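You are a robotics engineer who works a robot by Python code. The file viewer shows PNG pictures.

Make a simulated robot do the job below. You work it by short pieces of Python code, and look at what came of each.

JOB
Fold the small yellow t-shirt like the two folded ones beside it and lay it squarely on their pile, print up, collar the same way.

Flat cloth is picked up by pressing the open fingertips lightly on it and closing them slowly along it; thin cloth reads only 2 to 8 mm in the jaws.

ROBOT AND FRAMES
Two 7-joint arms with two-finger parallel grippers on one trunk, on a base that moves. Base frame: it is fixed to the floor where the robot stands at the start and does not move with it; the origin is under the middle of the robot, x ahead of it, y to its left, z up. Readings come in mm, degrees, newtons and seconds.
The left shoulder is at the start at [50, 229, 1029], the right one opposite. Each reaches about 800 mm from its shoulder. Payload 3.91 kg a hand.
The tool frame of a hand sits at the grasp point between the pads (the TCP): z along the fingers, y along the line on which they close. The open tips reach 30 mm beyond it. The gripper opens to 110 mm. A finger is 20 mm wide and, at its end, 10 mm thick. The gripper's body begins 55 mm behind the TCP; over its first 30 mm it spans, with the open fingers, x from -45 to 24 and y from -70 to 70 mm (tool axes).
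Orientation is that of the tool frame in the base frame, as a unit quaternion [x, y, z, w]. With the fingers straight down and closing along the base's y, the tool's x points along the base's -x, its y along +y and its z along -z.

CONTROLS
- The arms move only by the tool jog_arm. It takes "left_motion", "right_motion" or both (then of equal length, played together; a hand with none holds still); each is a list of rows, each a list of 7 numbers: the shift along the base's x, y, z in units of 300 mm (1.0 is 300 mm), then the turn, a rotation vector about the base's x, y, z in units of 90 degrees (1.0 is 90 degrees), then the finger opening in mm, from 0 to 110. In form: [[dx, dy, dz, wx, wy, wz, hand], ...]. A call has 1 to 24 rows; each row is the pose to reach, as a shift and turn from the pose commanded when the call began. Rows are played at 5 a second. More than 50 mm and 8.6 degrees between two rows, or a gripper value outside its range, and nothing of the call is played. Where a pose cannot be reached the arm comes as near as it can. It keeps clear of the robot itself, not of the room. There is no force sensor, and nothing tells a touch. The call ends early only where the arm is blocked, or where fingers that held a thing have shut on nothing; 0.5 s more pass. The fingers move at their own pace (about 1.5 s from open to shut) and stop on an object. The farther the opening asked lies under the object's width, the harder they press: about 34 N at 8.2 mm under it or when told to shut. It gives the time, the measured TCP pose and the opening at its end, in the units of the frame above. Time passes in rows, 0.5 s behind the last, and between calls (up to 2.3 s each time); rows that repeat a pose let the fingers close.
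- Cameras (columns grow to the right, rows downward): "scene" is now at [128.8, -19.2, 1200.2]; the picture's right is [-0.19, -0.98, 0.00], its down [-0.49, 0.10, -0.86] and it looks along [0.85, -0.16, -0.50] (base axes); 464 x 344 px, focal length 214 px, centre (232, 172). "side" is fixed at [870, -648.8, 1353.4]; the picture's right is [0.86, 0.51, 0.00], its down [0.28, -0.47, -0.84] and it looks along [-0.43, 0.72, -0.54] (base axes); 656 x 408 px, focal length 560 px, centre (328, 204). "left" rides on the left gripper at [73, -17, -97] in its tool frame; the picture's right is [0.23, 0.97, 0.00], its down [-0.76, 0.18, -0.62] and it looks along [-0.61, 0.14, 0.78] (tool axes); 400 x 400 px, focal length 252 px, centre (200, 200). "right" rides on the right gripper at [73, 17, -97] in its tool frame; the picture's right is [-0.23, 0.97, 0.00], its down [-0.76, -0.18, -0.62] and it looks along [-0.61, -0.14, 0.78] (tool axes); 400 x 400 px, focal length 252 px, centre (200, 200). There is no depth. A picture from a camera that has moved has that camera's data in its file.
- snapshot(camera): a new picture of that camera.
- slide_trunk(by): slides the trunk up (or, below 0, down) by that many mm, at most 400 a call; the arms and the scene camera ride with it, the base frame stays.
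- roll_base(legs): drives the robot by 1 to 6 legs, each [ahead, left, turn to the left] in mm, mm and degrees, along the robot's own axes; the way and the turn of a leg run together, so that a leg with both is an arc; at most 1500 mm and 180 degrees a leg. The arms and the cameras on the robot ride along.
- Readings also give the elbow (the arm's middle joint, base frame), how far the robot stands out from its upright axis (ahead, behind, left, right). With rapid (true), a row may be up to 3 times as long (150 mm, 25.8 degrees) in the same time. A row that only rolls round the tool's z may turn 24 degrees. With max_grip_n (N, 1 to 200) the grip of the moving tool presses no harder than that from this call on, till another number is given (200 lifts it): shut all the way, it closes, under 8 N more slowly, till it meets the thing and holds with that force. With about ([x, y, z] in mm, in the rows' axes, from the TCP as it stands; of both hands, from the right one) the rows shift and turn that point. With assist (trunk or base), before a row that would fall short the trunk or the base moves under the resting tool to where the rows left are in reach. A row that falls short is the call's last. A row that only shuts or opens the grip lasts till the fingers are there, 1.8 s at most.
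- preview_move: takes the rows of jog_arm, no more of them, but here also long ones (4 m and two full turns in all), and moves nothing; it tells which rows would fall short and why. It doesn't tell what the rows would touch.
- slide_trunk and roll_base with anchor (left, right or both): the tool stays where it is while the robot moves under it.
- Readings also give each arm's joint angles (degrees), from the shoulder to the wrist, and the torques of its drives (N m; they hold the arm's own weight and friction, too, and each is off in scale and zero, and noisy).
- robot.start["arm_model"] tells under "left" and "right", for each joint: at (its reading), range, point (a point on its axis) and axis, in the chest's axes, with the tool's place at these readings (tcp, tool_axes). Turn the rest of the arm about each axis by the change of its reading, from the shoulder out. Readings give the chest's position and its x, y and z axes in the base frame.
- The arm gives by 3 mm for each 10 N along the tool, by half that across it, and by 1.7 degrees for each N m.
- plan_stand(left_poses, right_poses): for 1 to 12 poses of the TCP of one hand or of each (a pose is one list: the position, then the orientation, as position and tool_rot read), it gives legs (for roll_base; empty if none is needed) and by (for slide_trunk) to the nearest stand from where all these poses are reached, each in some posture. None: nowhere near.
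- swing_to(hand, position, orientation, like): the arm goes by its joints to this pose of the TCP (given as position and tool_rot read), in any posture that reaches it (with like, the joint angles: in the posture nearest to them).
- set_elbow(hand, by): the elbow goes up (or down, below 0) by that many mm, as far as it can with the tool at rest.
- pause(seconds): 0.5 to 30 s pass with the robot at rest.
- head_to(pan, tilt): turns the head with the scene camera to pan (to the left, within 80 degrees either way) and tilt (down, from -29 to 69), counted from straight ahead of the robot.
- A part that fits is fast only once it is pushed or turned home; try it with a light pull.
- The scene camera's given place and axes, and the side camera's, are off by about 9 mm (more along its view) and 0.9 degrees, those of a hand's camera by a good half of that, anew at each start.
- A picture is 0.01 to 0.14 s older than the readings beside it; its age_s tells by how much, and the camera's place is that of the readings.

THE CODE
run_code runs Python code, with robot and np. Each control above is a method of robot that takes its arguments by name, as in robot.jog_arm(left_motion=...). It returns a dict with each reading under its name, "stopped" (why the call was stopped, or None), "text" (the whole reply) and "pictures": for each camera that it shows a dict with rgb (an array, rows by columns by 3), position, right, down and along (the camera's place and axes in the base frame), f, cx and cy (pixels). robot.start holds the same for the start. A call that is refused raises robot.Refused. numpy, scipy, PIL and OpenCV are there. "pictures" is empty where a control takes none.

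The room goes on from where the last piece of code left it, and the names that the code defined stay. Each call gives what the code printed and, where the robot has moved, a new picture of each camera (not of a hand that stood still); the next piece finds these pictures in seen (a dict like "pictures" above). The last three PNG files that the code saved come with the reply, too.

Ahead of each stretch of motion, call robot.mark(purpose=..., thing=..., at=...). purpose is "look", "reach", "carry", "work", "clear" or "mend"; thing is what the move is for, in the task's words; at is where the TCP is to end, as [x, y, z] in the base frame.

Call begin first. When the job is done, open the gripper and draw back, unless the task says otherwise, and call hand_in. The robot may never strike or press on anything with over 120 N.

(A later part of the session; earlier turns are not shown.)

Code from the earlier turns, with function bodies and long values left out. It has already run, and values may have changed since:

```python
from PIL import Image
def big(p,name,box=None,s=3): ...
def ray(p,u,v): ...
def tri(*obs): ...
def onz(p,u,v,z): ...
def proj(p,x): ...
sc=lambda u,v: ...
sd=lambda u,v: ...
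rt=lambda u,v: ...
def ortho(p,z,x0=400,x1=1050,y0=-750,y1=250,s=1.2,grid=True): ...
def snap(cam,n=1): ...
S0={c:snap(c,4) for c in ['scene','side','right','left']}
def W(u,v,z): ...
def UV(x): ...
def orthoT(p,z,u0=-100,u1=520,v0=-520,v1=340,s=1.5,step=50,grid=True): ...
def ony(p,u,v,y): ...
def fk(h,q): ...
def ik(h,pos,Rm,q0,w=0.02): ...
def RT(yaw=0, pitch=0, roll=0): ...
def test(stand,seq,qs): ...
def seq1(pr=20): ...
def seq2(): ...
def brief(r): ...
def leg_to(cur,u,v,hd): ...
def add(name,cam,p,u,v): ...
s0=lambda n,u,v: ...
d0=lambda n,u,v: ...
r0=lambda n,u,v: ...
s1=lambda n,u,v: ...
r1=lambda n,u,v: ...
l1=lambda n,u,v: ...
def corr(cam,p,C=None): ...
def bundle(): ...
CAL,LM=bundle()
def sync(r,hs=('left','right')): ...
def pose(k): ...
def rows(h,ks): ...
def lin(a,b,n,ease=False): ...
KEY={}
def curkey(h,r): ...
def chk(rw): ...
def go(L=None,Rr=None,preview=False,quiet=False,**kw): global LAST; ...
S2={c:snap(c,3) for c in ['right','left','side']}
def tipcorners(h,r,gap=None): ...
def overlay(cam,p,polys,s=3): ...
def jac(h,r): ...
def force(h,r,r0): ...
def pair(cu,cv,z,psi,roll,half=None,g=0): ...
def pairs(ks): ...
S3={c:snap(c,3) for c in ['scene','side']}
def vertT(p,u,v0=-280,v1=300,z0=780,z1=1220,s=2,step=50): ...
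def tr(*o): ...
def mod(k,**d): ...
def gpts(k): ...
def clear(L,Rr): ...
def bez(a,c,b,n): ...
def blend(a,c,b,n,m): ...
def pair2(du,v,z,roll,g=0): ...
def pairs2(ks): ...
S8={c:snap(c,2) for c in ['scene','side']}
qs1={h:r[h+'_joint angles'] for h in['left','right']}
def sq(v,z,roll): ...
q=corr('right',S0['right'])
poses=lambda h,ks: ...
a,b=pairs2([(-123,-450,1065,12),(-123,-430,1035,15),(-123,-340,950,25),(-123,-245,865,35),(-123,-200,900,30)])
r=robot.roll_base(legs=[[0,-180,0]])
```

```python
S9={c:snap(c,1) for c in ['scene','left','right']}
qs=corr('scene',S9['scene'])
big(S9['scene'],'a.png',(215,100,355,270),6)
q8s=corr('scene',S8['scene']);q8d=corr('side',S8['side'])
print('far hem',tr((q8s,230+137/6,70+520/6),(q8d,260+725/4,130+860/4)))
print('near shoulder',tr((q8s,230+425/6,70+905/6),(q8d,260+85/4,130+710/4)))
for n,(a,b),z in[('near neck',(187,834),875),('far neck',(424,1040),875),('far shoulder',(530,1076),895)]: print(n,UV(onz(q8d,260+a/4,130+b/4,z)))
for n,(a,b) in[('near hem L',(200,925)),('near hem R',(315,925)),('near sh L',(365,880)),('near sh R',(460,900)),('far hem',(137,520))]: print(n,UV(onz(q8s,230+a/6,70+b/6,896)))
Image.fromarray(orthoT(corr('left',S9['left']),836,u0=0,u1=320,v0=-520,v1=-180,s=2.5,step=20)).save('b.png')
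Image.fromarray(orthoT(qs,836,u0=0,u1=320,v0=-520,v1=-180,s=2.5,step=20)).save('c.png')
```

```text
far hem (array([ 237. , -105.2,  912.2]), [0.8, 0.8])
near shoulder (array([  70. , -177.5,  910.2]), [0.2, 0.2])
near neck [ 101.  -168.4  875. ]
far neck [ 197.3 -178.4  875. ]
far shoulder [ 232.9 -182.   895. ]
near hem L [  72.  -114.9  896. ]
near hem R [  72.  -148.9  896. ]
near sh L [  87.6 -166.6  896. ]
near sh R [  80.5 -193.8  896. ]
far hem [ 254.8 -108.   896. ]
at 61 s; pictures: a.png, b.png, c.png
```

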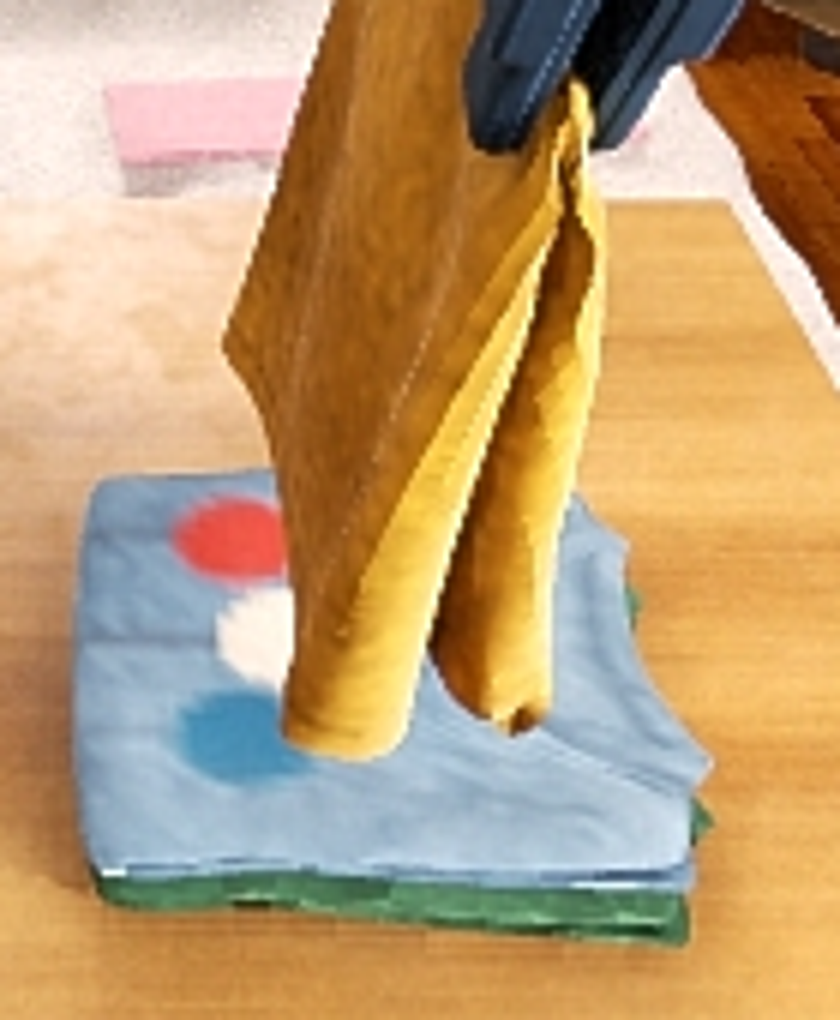

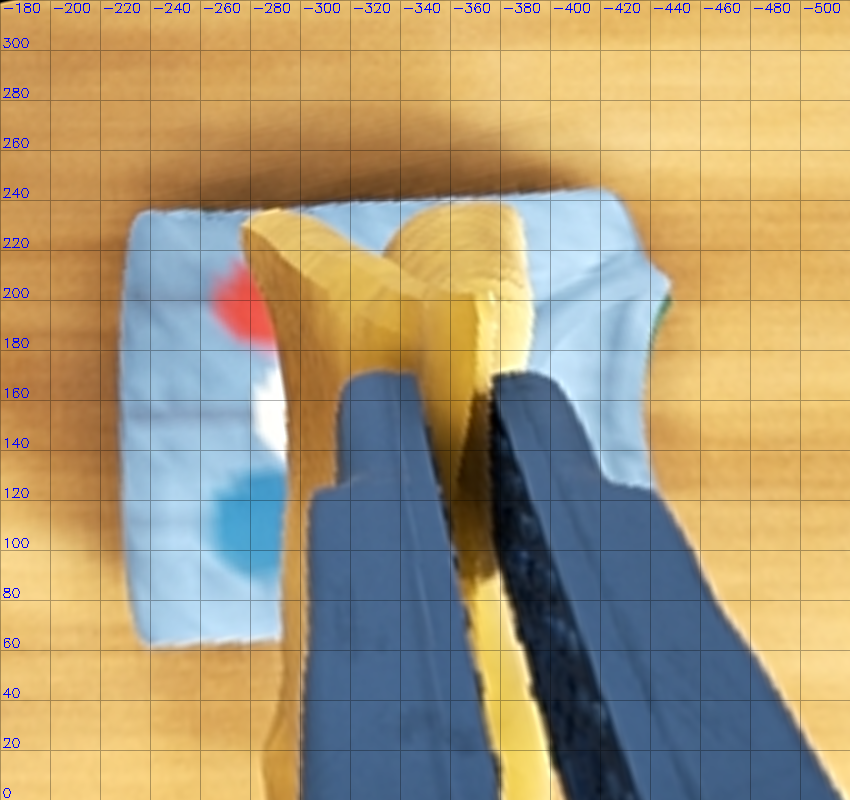

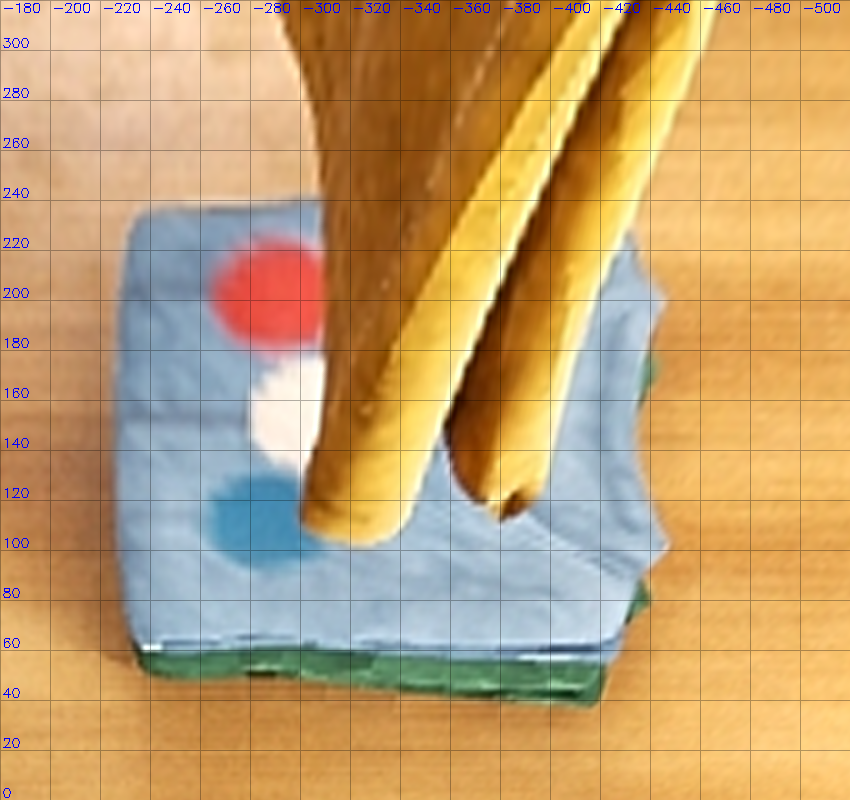

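```python
ks=bez((-123,-328,1088,0),(-123,-450,1088,14),(-123,-452,1032,20),9)
ksn=lin(ks[-1],(-123,-425,1012,22),2)+lin((-123,-425,1012,22),(-123,-300,955,30),5)+lin((-123,-300,955,30),(-123,-244,862,38),4)
go(*pairs2(ks+ksn),preview=True)
```

```text
{'left_motion': (np.float64(28.3), np.float64(3.2)), 'right_motion': (np.float64(28.2), np.float64(3.0))}
every row is in reach
at 61 s; pictures: scene, side
```

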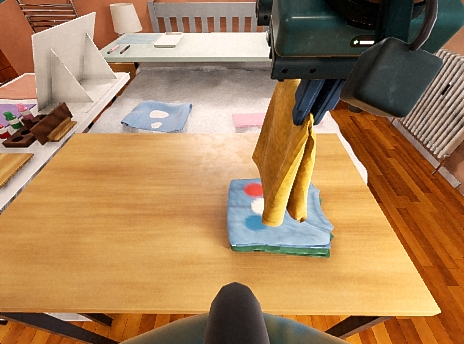

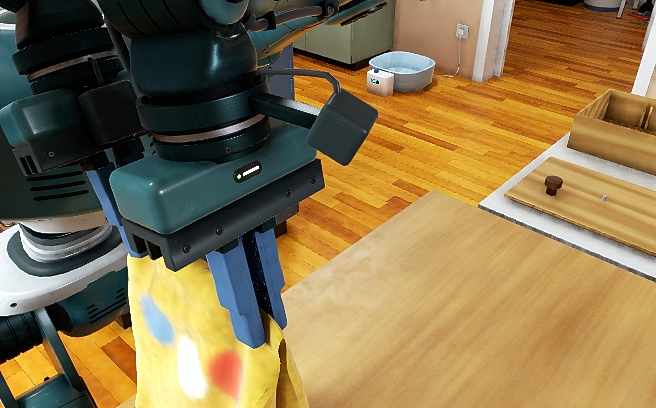

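```python
r=go(*pairs2(ks))
S10={c:snap(c,1) for c in ['scene','left','right']}
big(S10['scene'],'a.png',(215,90,415,280),5)
Image.fromarray(orthoT(corr('left',S10['left']),845,u0=0,u1=320,v0=-560,v1=-180,s=2.5,step=20)).save('b.png')
Image.fromarray(orthoT(corr('scene',S10['scene']),845,u0=0,u1=320,v0=-560,v1=-180,s=2.5,step=20)).save('c.png')
```

```text
stopped None t 64.1
left tip [ 224.1 -451.6 1031.5] want [ 224. -452. 1032.] gap 7.9 q [110.1, -12.1, -91.6, 59.7, -75.8, 72.3, 74.9] tau [14.51, 2.34, 5.02, -2.35, 0.05, -0.54, 0.15]
right tip [  93.7 -451.3 1036.9] want [  94. -452. 1037.] gap 7.9 q [136.3, 44.7, -106.2, 136.8, -81.8, 96.6, -99.5] tau [9.14, -2.03, 5.5, -3.53, -0.45, 0.29, -0.03]
at 64 s; pictures: scene, right, left, side, a.png, b.png, c.png
```

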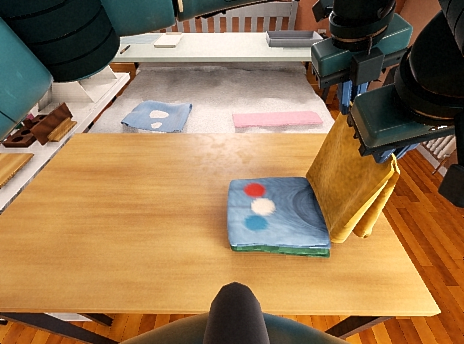

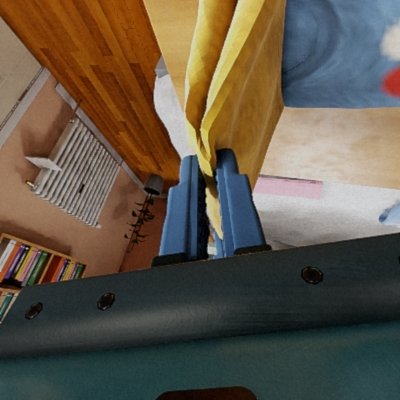

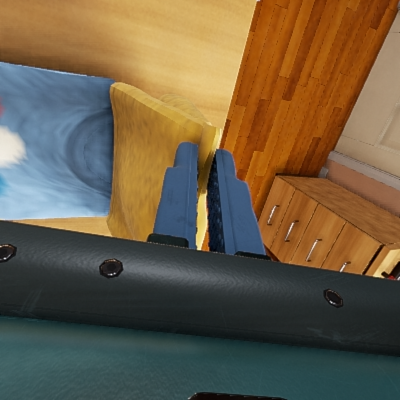

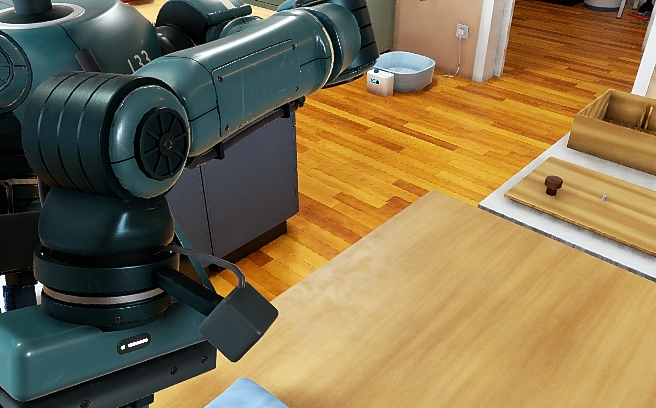

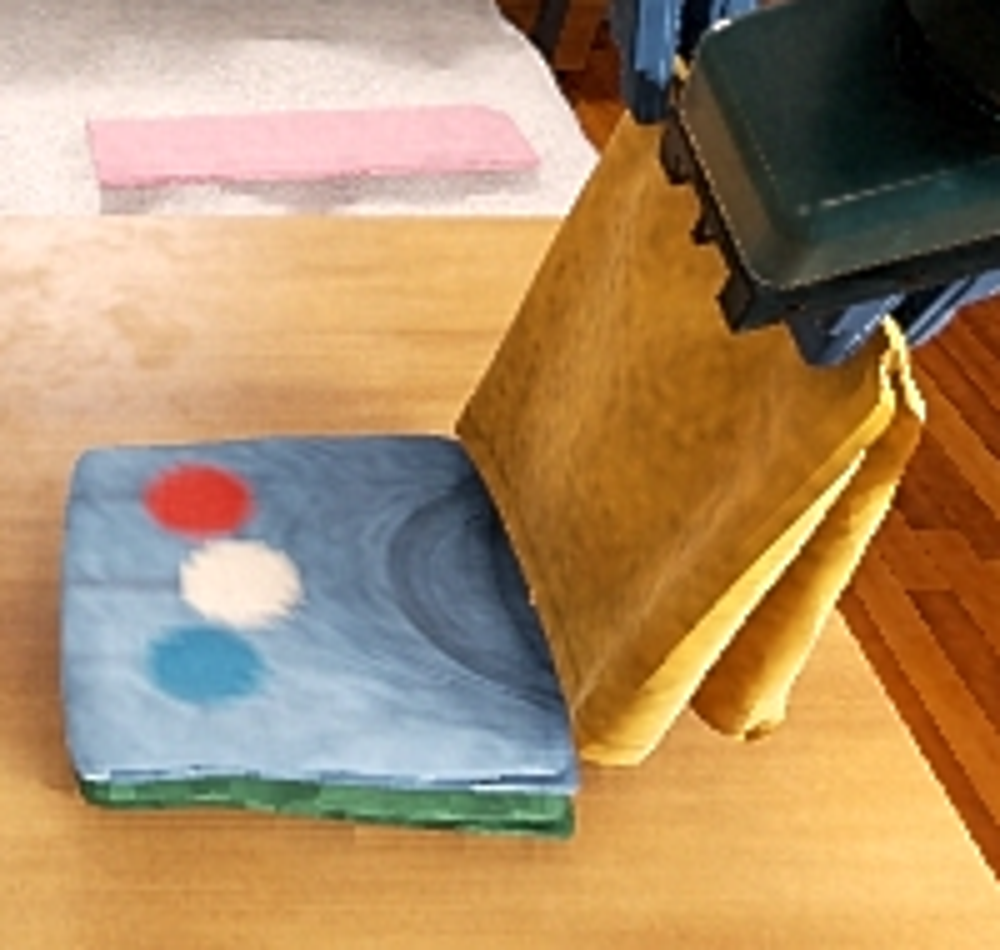

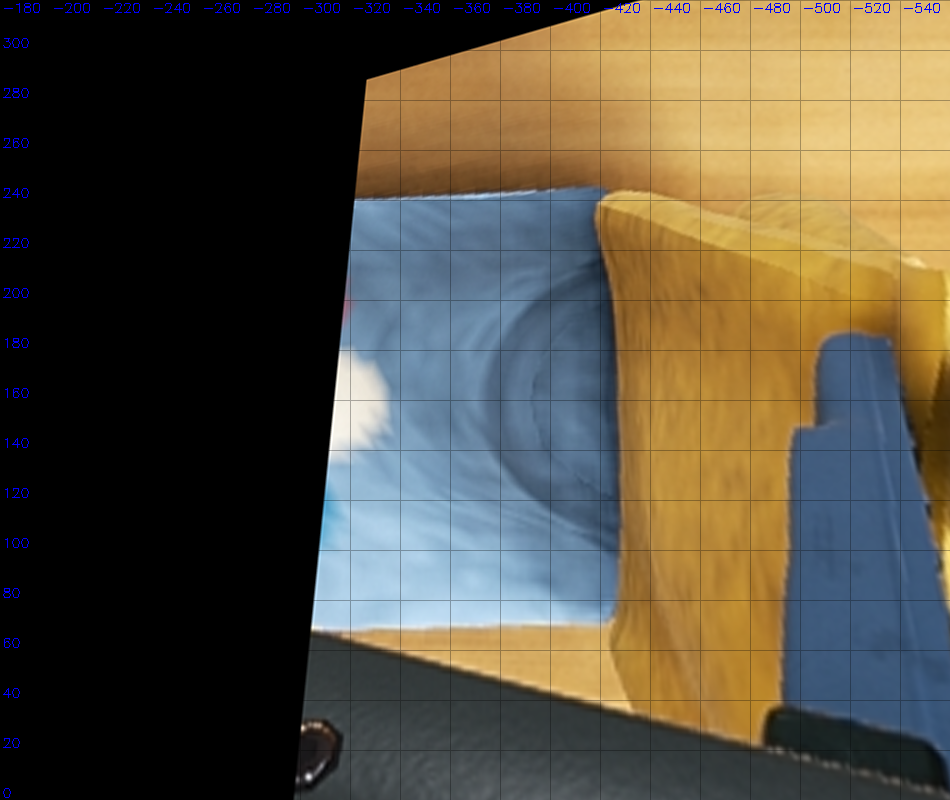

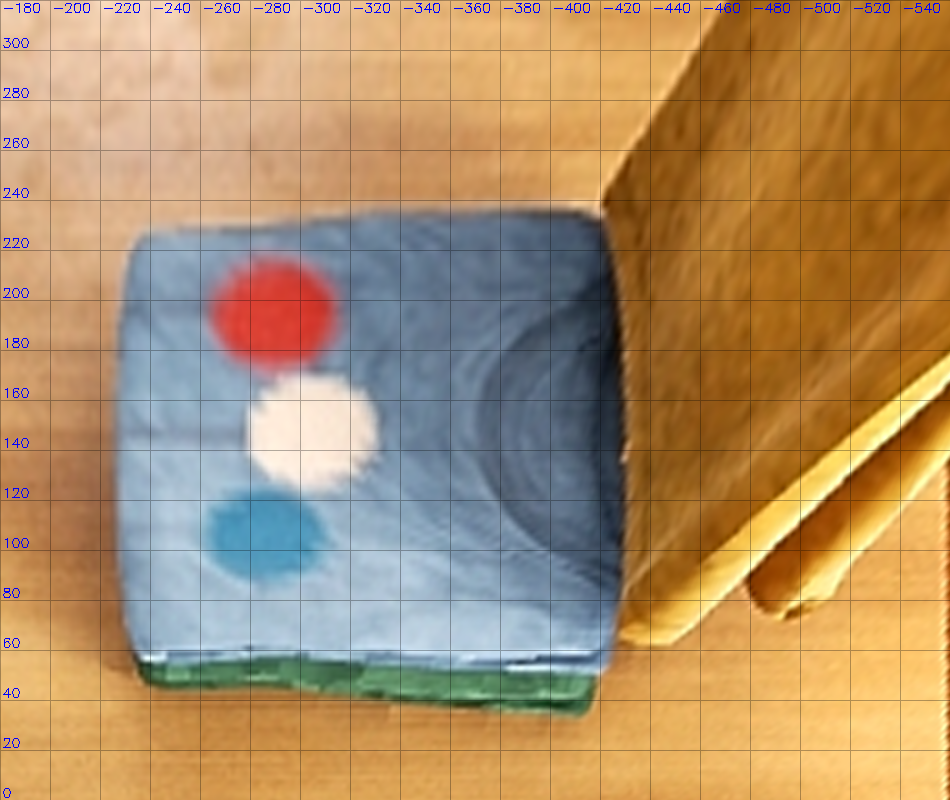

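```python
ks=[(-123,v,z,ro) for v,z,ro in[(-451,1024,20),(-447,1018,20),(-430,1016,21),(-406,1014,22),(-380,1008,24),(-357,999,26),(-336,987,28),(-317,973,30),(-301,957,31),(-287,940,33)]]
robot.mark(purpose='carry',thing='yellow t-shirt',at=pose(pair2(-123,-244,862,38)[1])[0].round().tolist())
r=go(*pairs2(ks))
S11={c:snap(c,1) for c in ['scene','left','right']}
big(S11['scene'],'a.png',(195,110,395,280),5)
```

```text
stopped None t 66.9
left tip [ 224.7 -286.5  940.1] want [ 224 -287  940] gap 7.9 q [97.9, 27.5, -96.0, 100.7, -86.6, 51.5, 77.2] tau [14.78, -1.14, 6.45, -0.87, -0.01, -0.65, 0.21]
right tip [  94.  -286.2  944.5] want [  94 -287  945] gap 7.9 q [123.0, -3.9, -110.5, 114.1, -81.2, 96.0, -78.7] tau [11.67, 4.17, 5.86, -2.16, -0.3, 0.49, -0.02]
at 67 s; pictures: scene, right, left, side, a.png
```

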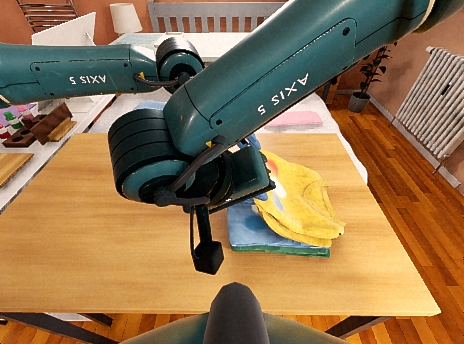

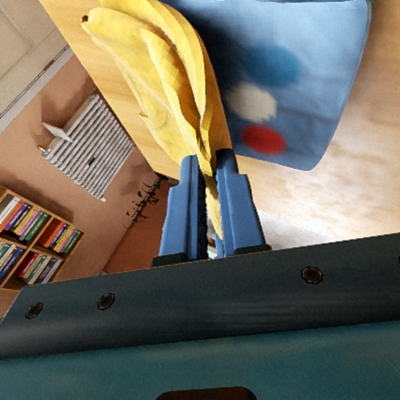

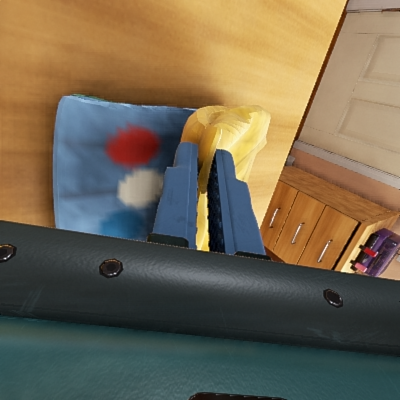

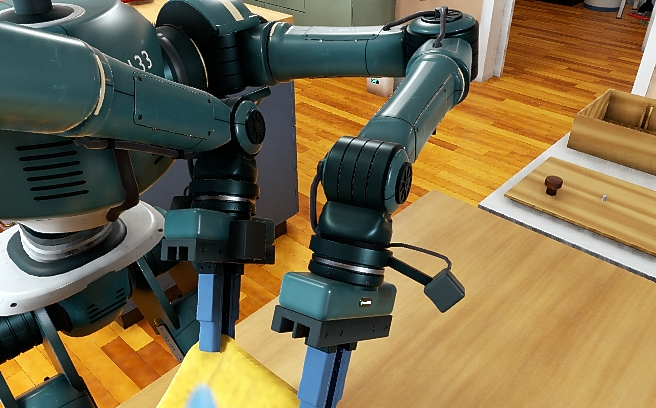

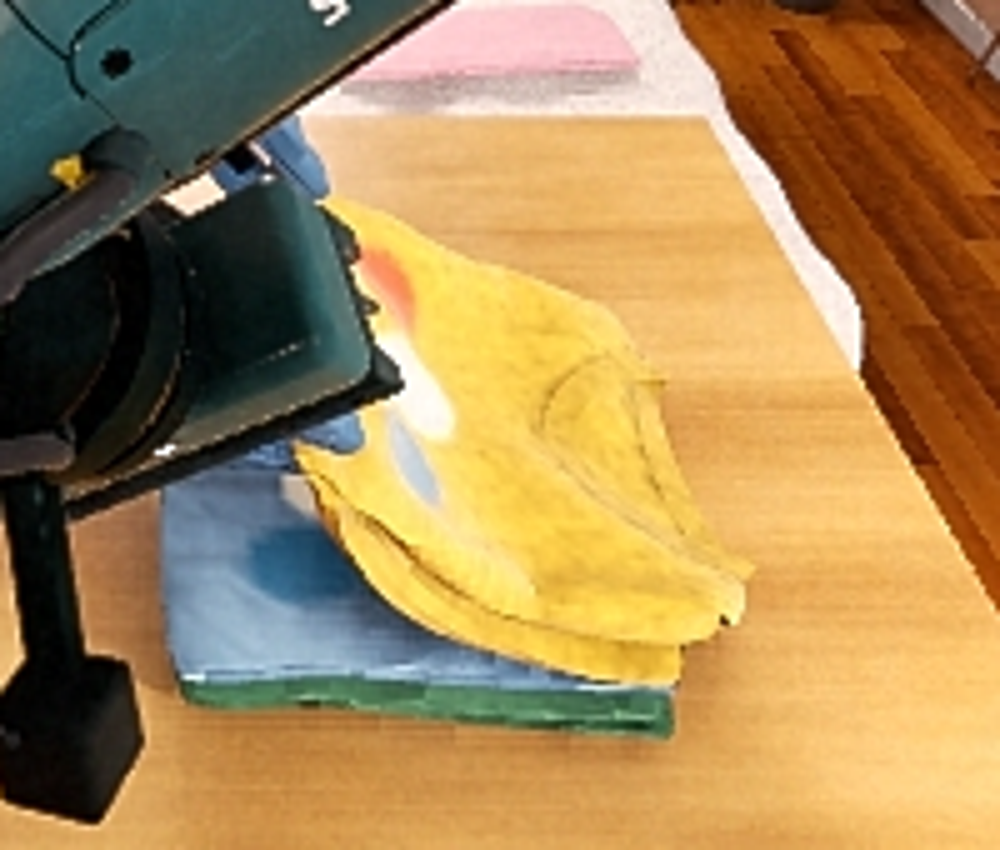

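```python
ks=[(-123,v,z,ro) for v,z,ro in[(-274,922,36),(-263,904,39),(-254,887,42),(-248,873,44),(-244,864,45)]]
a,b=pairs2(ks+[(-123,-205,885,45,26),(-123,-170,940,35,40)])
go(a,b,preview=True)
r=go(*pairs2(ks))
S12={c:snap(c,2) for c in ['scene','left','right','side']}
big(S12['scene'],'a.png',(195,130,375,280),6)
Image.fromarray(orthoT(corr('scene',S12['scene']),855,u0=0,u1=320,v0=-520,v1=-140,s=2.5,step=20)).save('c.png')
```

```text
{'left_motion': (np.float64(66.1), np.float64(10.0)), 'right_motion': (np.float64(66.0), np.float64(10.0))}
every row is in reach
stopped None t 68.8
left tip [ 224.5 -243.6  864. ] want [ 224 -244  864] gap 7.9 q [85.0, 39.8, -98.3, 104.4, -86.6, 34.2, 64.3] tau [13.98, -0.7, 6.35, 0.37, 0.15, -0.75, 0.2]
right tip [  93.7 -243.2  868.8] want [  94 -244  869] gap 7.9 q [112.3, -23.2, -120.1, 96.3, -81.9, 100.0, -80.4] tau [11.88, 4.75, 5.58, -1.67, -0.14, 0.7, -0.06]
at 69 s; pictures: scene, right, left, side, a.png, c.png
```

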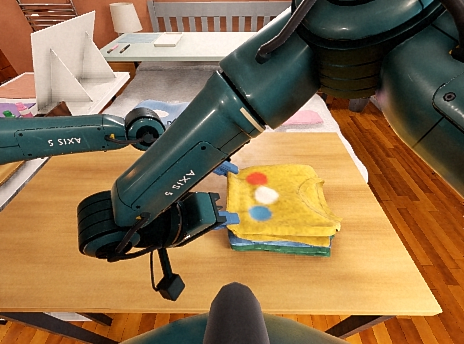

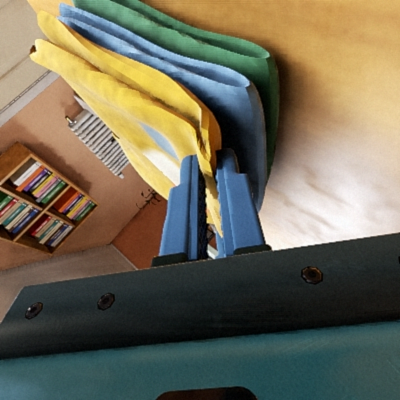

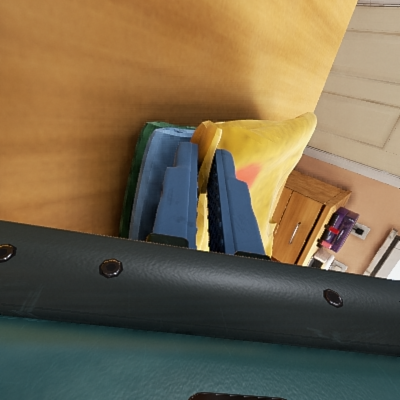

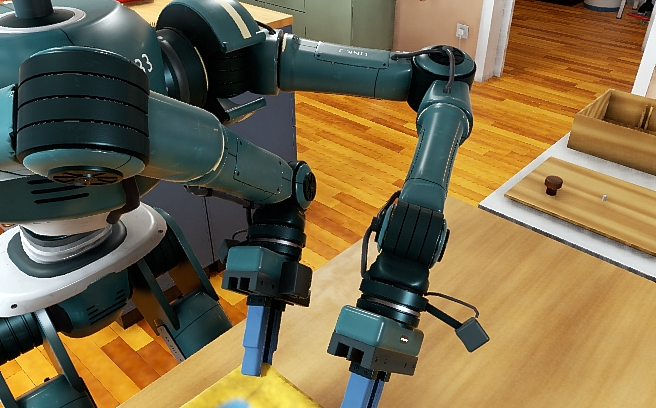

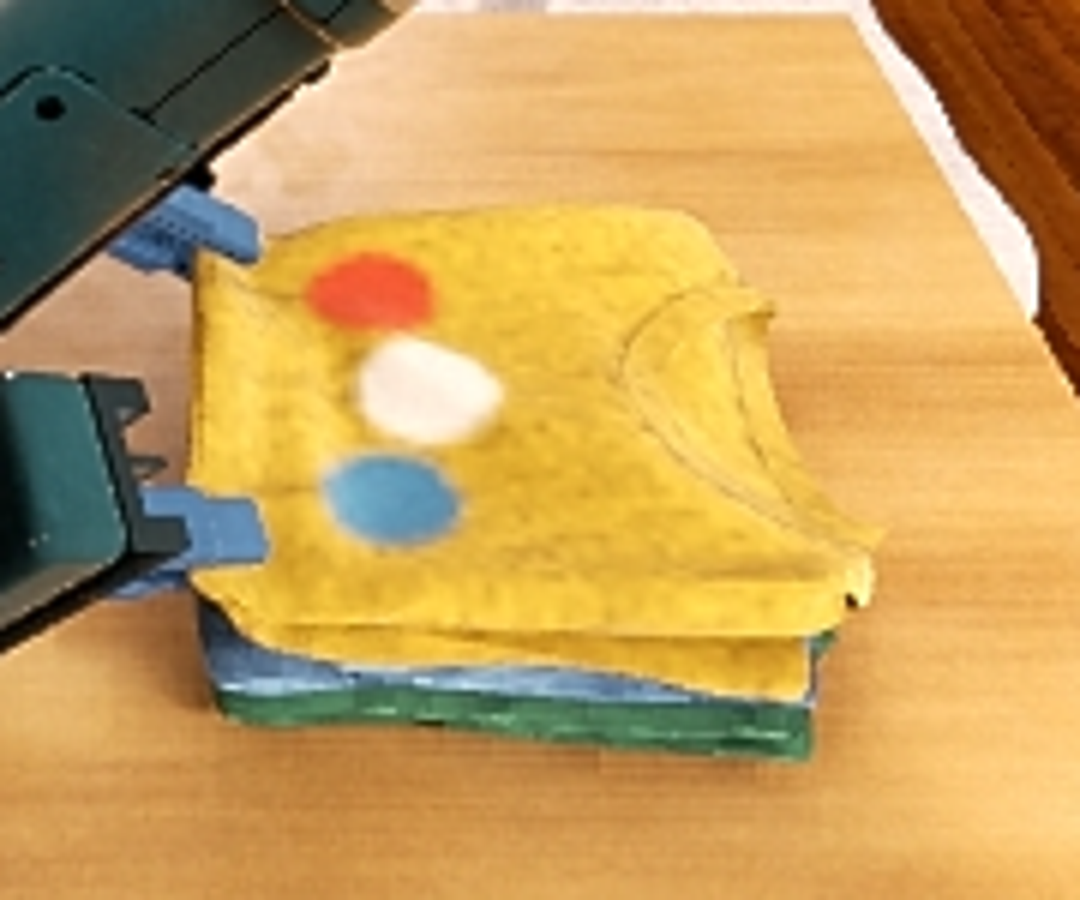

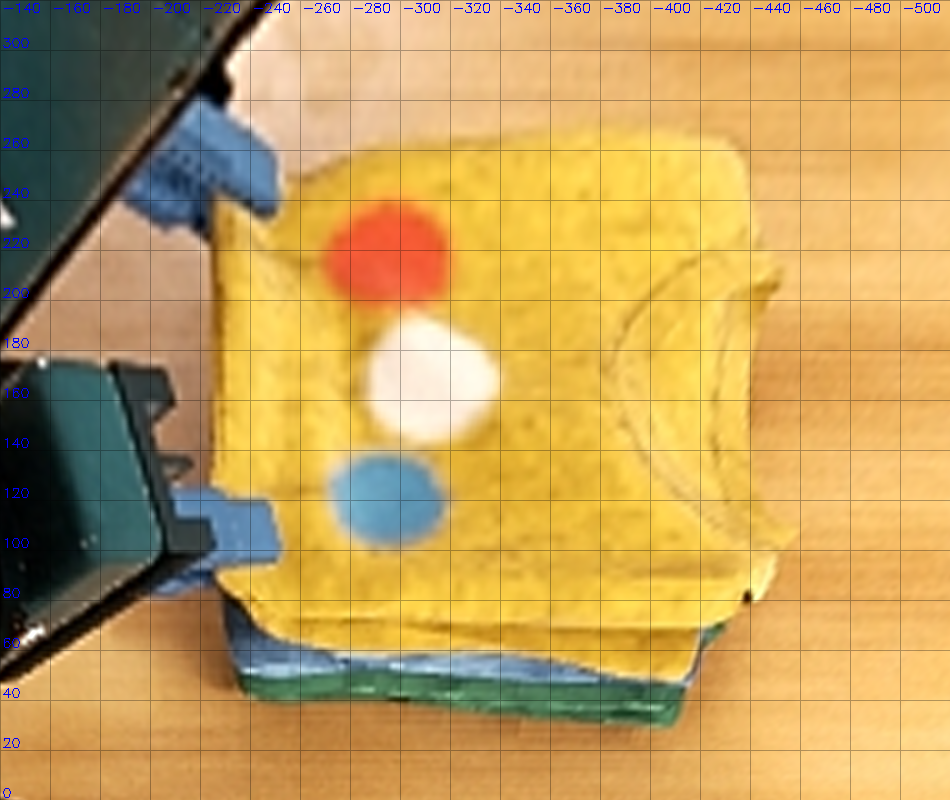

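```python
ks=[(-123,-244,864,45,26),(-123,-244,864,45,26),(-123,-232,868,45,28),(-123,-216,874,45,30),(-123,-200,886,42,32)]
a,b=pairs2(ks)
a2=bez(a[-1],(225,-150,960,180,-8,25,80),(200,-40,1020,180,0,0,110),14)
b2=bez(b[-1],(70,-185,1040,0,18,-22,80),(20,-430,1090,0,5,0,110),14)
print(clear(a+a2,b+b2))
go(a+a2,b+b2,preview=True)
```

```text
[51, 51, 51, 51, 51, 53, 55, 58, 62, 65, 68, 71, 76, 92, 117, 147, 183, 223, 266]
{'left_motion': (np.float64(19.8), np.float64(3.7)), 'right_motion': (np.float64(36.7), np.float64(3.6))}
every row is in reach
at 69 s; pictures: scene, side
```

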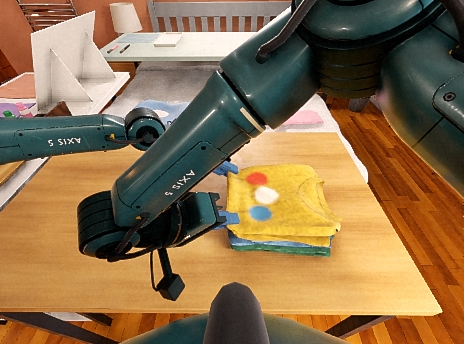

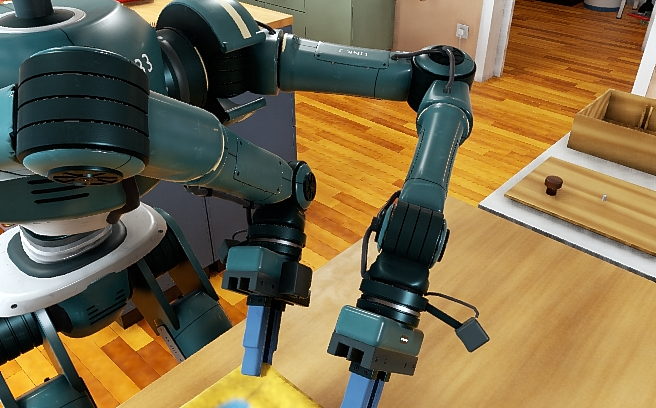

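```python
robot.mark(purpose='clear',thing='yellow t-shirt',at=pose((130,-420,1110,0,0,0,110))[0].round().tolist())
r=go(a,b)
```

```text
stopped None t 71.1
left tip [ 224.1 -199.7  886.1] want [ 224 -200  886] gap 32.4 q [87.7, 46.2, -96.9, 106.9, -82.0, 39.9, 59.4] tau [13.16, -1.48, 6.44, -0.17, 0.28, -0.76, 0.15]
right tip [  93.7 -199.4  891.2] want [  94 -200  891] gap 32.9 q [105.7, -23.5, -111.1, 88.8, -87.9, 109.3, -82.8] tau [12.17, 3.69, 6.09, -1.51, -0.21, 0.63, 0.03]
at 71 s; pictures: scene, right, left, side
```

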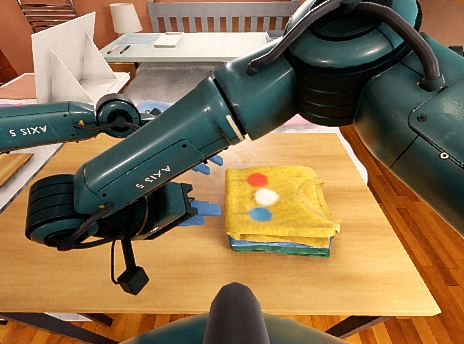

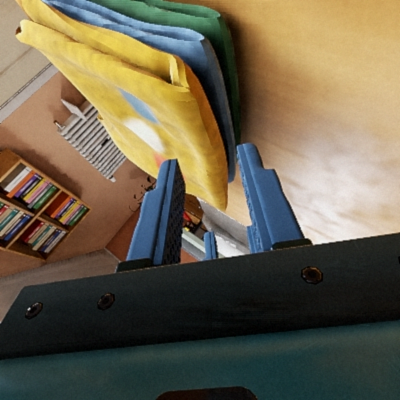

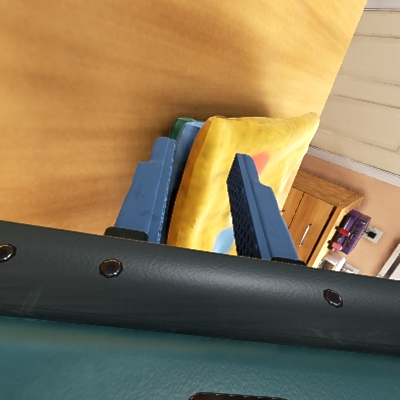

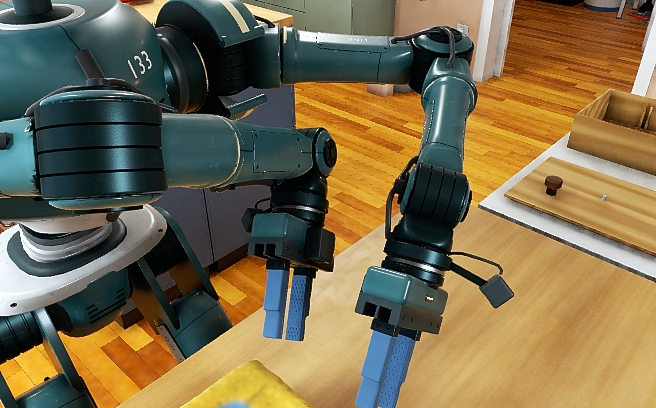

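```python
a2=bez(KEY['left'],(225,-150,960,180,-8,25,80),(200,-40,1060,180,0,0,110),13)
b2=bez(KEY['right'],(80,-185,1050,0,18,-22,80),(130,-430,1140,0,0,0,110),13)
print(min(clear(a2,b2)),chk(rows('left',a2)),chk(rows('right',b2)))
assert min(clear(a2,b2))>35
r=go(a2,b2)
S13={c:snap(c,3) for c in ['scene','right']}
big(S13['scene'],'a.png',(205,150,365,270),7)
big(S13['right'],'b.png',(100,0,360,220),4)
```

```text
35 (np.float64(21.4), np.float64(4.0)) (np.float64(41.5), np.float64(4.3))
Traceback (most recent call last):
  File "code40", line 5, in <module>
    assert min(clear(a2,b2))>35
           ^^^^^^^^^^^^^^^^^^^^
AssertionError
at 71 s; pictures: none, as the robot has not moved
```

```python
a2=bez(KEY['left'],(240,-150,1030,180,-10,22,80),(220,-40,1100,180,0,0,110),13)
b2=bez(KEY['right'],(70,-185,1040,0,22,-22,80),(130,-430,1140,0,0,0,110),13)
print(clear(a2,b2),chk(rows('left',a2)),chk(rows('right',b2)))
assert min(clear(a2,b2))>45
robot.mark(purpose='clear',thing='yellow t-shirt',at=pose(b2[-1])[0].round().tolist())
r=go(a2,b2)
S13={c:snap(c,3) for c in ['scene','right']}
big(S13['scene'],'a.png',(205,150,365,270),7)
big(S13['right'],'b.png',(100,0,360,220),4)
```

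```text
[57, 61, 64, 65, 65, 62, 58, 57, 75, 109, 151, 198, 250] (np.float64(23.9), np.float64(3.7)) (np.float64(42.4), np.float64(4.7))
stopped None t 74.2
left tip [ 220.7  -39.6 1100. ] want [ 220.  -40. 1100.] gap 109.9 q [120.6, 37.4, -95.3, 82.1, -67.1, 106.1, 46.9] tau [14.32, -3.09, 5.13, -2.03, 0.16, -0.08, 0.2]
right tip [ 129.8 -429.7 1140.1] want [ 130. -430. 1140.] gap 109.9 q [132.2, 41.9, -96.4, 97.5, -55.0, 107.2, -120.6] tau [11.31, -2.64, 6.79, -2.98, -0.07, -0.11, 0.05]
at 74 s; pictures: scene, right, left, side, a.png, b.png
```

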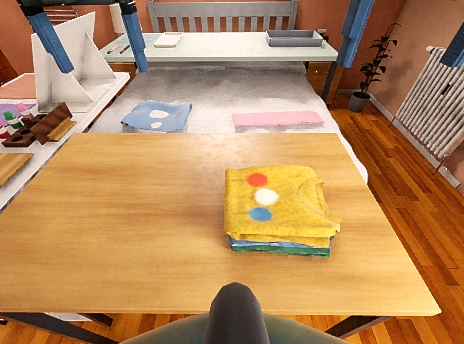

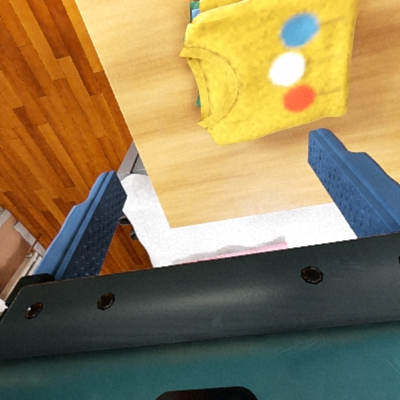

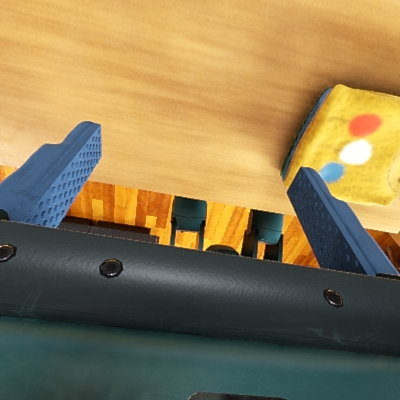

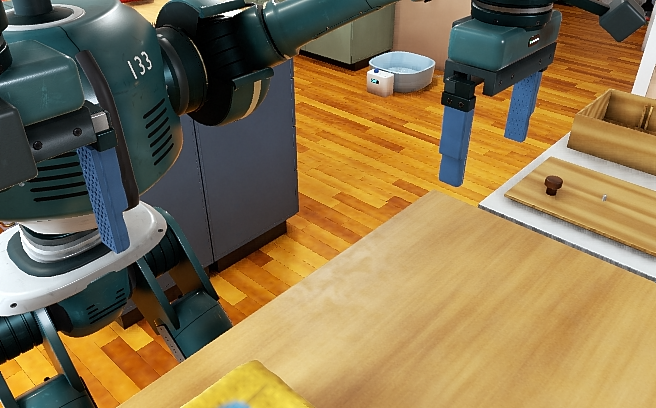

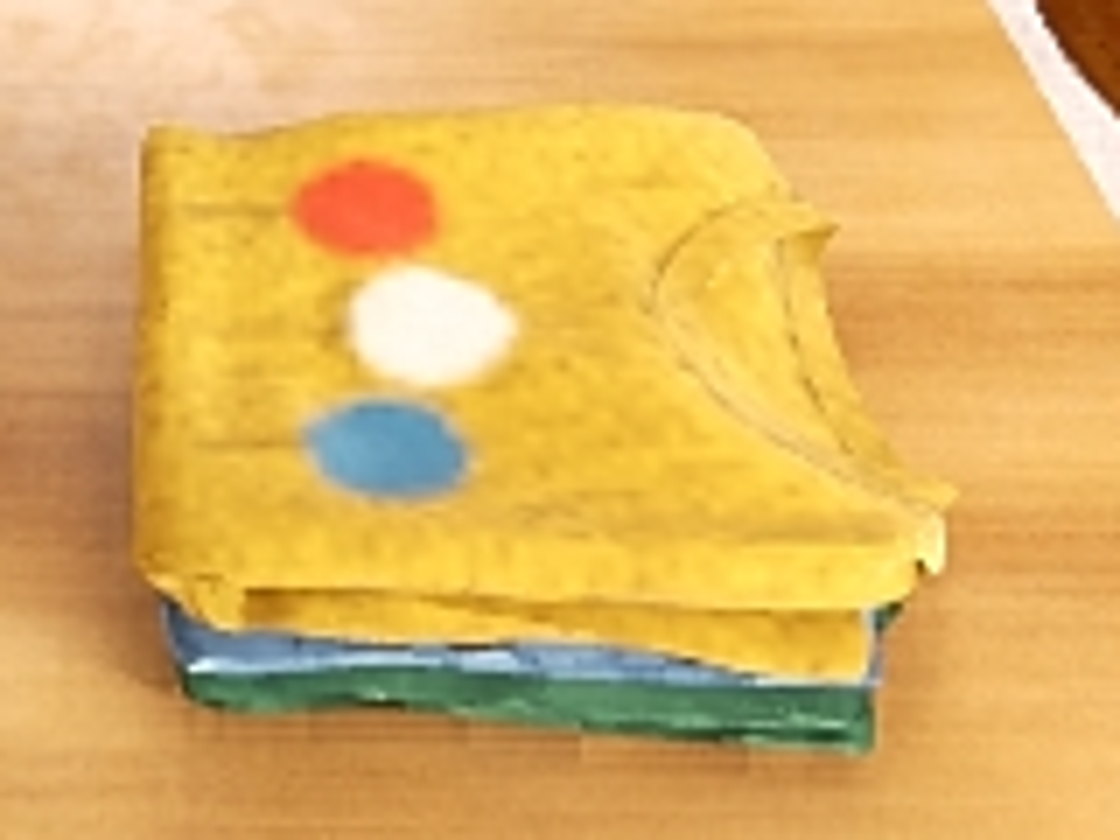

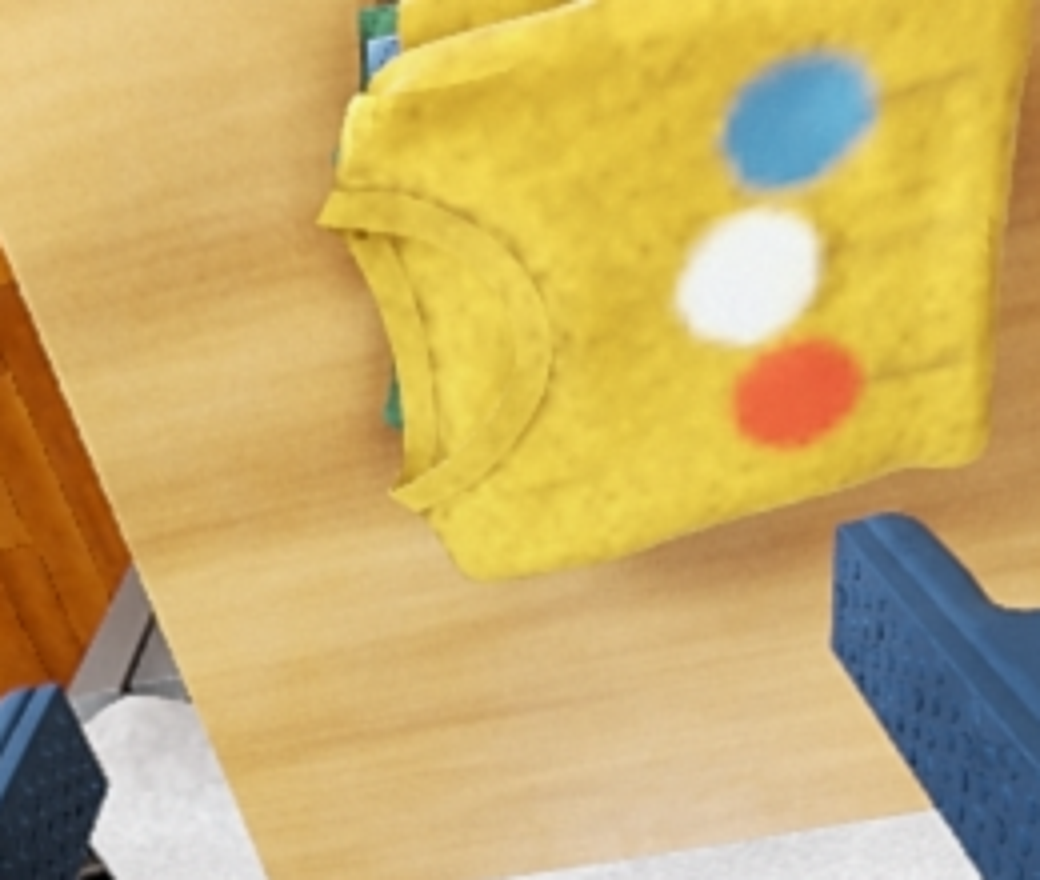

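```python
qs=corr('scene',S13['scene']);qr=corr('right',S13['right']);ql=corr('left',snap('left',2))
A=lambda a,b:(qs,205+a/7,150+b/7);B=lambda a,b:(qr,100+a/4,b/4)
for n,o,ref in[('white',[A(431,326),B(749,277),(ql,356,152)],'pW'),('red',[A(366,208),B(797,394),(ql,365,125)],'pR'),('blue',[A(387,449),B(799,121)],'pB'),('neck near',[A(960,492),B(317,223)],'pNeckNear'),('neck far',[A(838,228),B(389,493)],'pNeckFar'),('green corner',[A(874,750),B(362,9)],'pBotNR')]:
    print(n,tr(*o),'blue/pile was',UV(LM[ref]))
print('far fold corner',tr(A(147,130),B(982,458),(ql,334,85)))
print('far shoulder',tr(A(735,122),B(472,577)))
Image.fromarray(orthoT(qr,866,u0=0,u1=320,v0=-520,v1=-180,s=3,step=20)).save('a.png')
big(snap('scene',1),'b.png',None,2)
```

```text
white (array([ 159.8, -311.3,  862.9]), [0.3, 1.8, 1.9]) blue/pile was [ 153.1 -306.4  836.7]
red (array([ 204.5, -294.6,  867.6]), [0.5, 1.6, 1.2]) blue/pile was [ 197.5 -290.7  840.4]
blue (array([ 113.7, -293.5,  864.1]), [0.2, 0.2]) blue/pile was [ 108.4 -287.   840.2]
neck near (array([ 107.5, -460. ,  851.8]), [0.3, 0.3]) blue/pile was [ 101.8 -448.7  832.3]
neck far (array([ 212.9, -457.9,  848.9]), [0.4, 0.4]) blue/pile was [ 205.  -449.4  831. ]
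green corner (array([  51.1, -430.8,  807.6]), [0.8, 0.8]) blue/pile was [  51.5 -432.1  804.9]
far fold corner (array([ 245.5, -221.2,  864.8]), [0.3, 0.5, 0.3])
far shoulder (array([ 253.7, -430.1,  860.1]), [0.2, 0.2])
at 74 s; pictures: a.png, b.png
```

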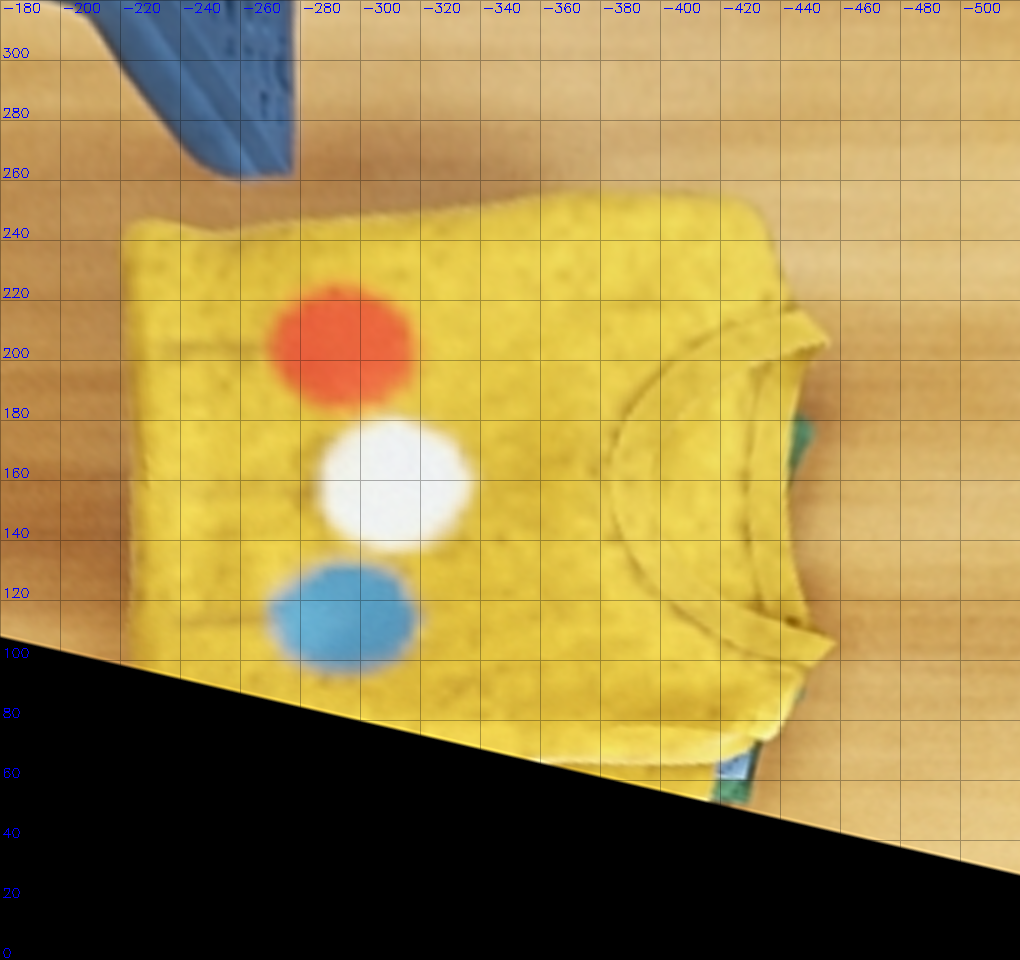

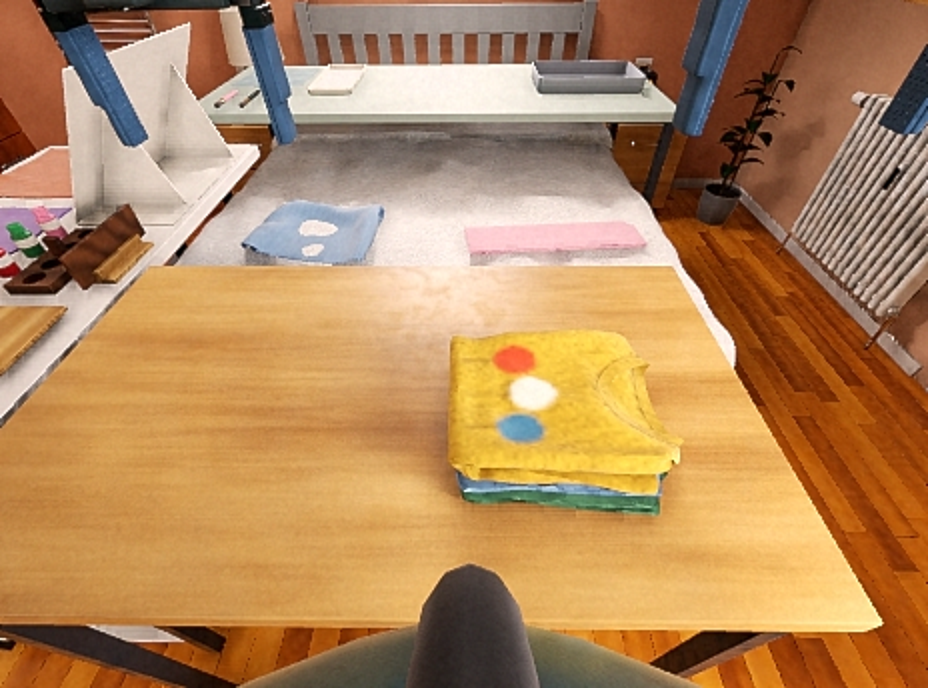

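Request:
hand_in()

```text
Handed in.
```

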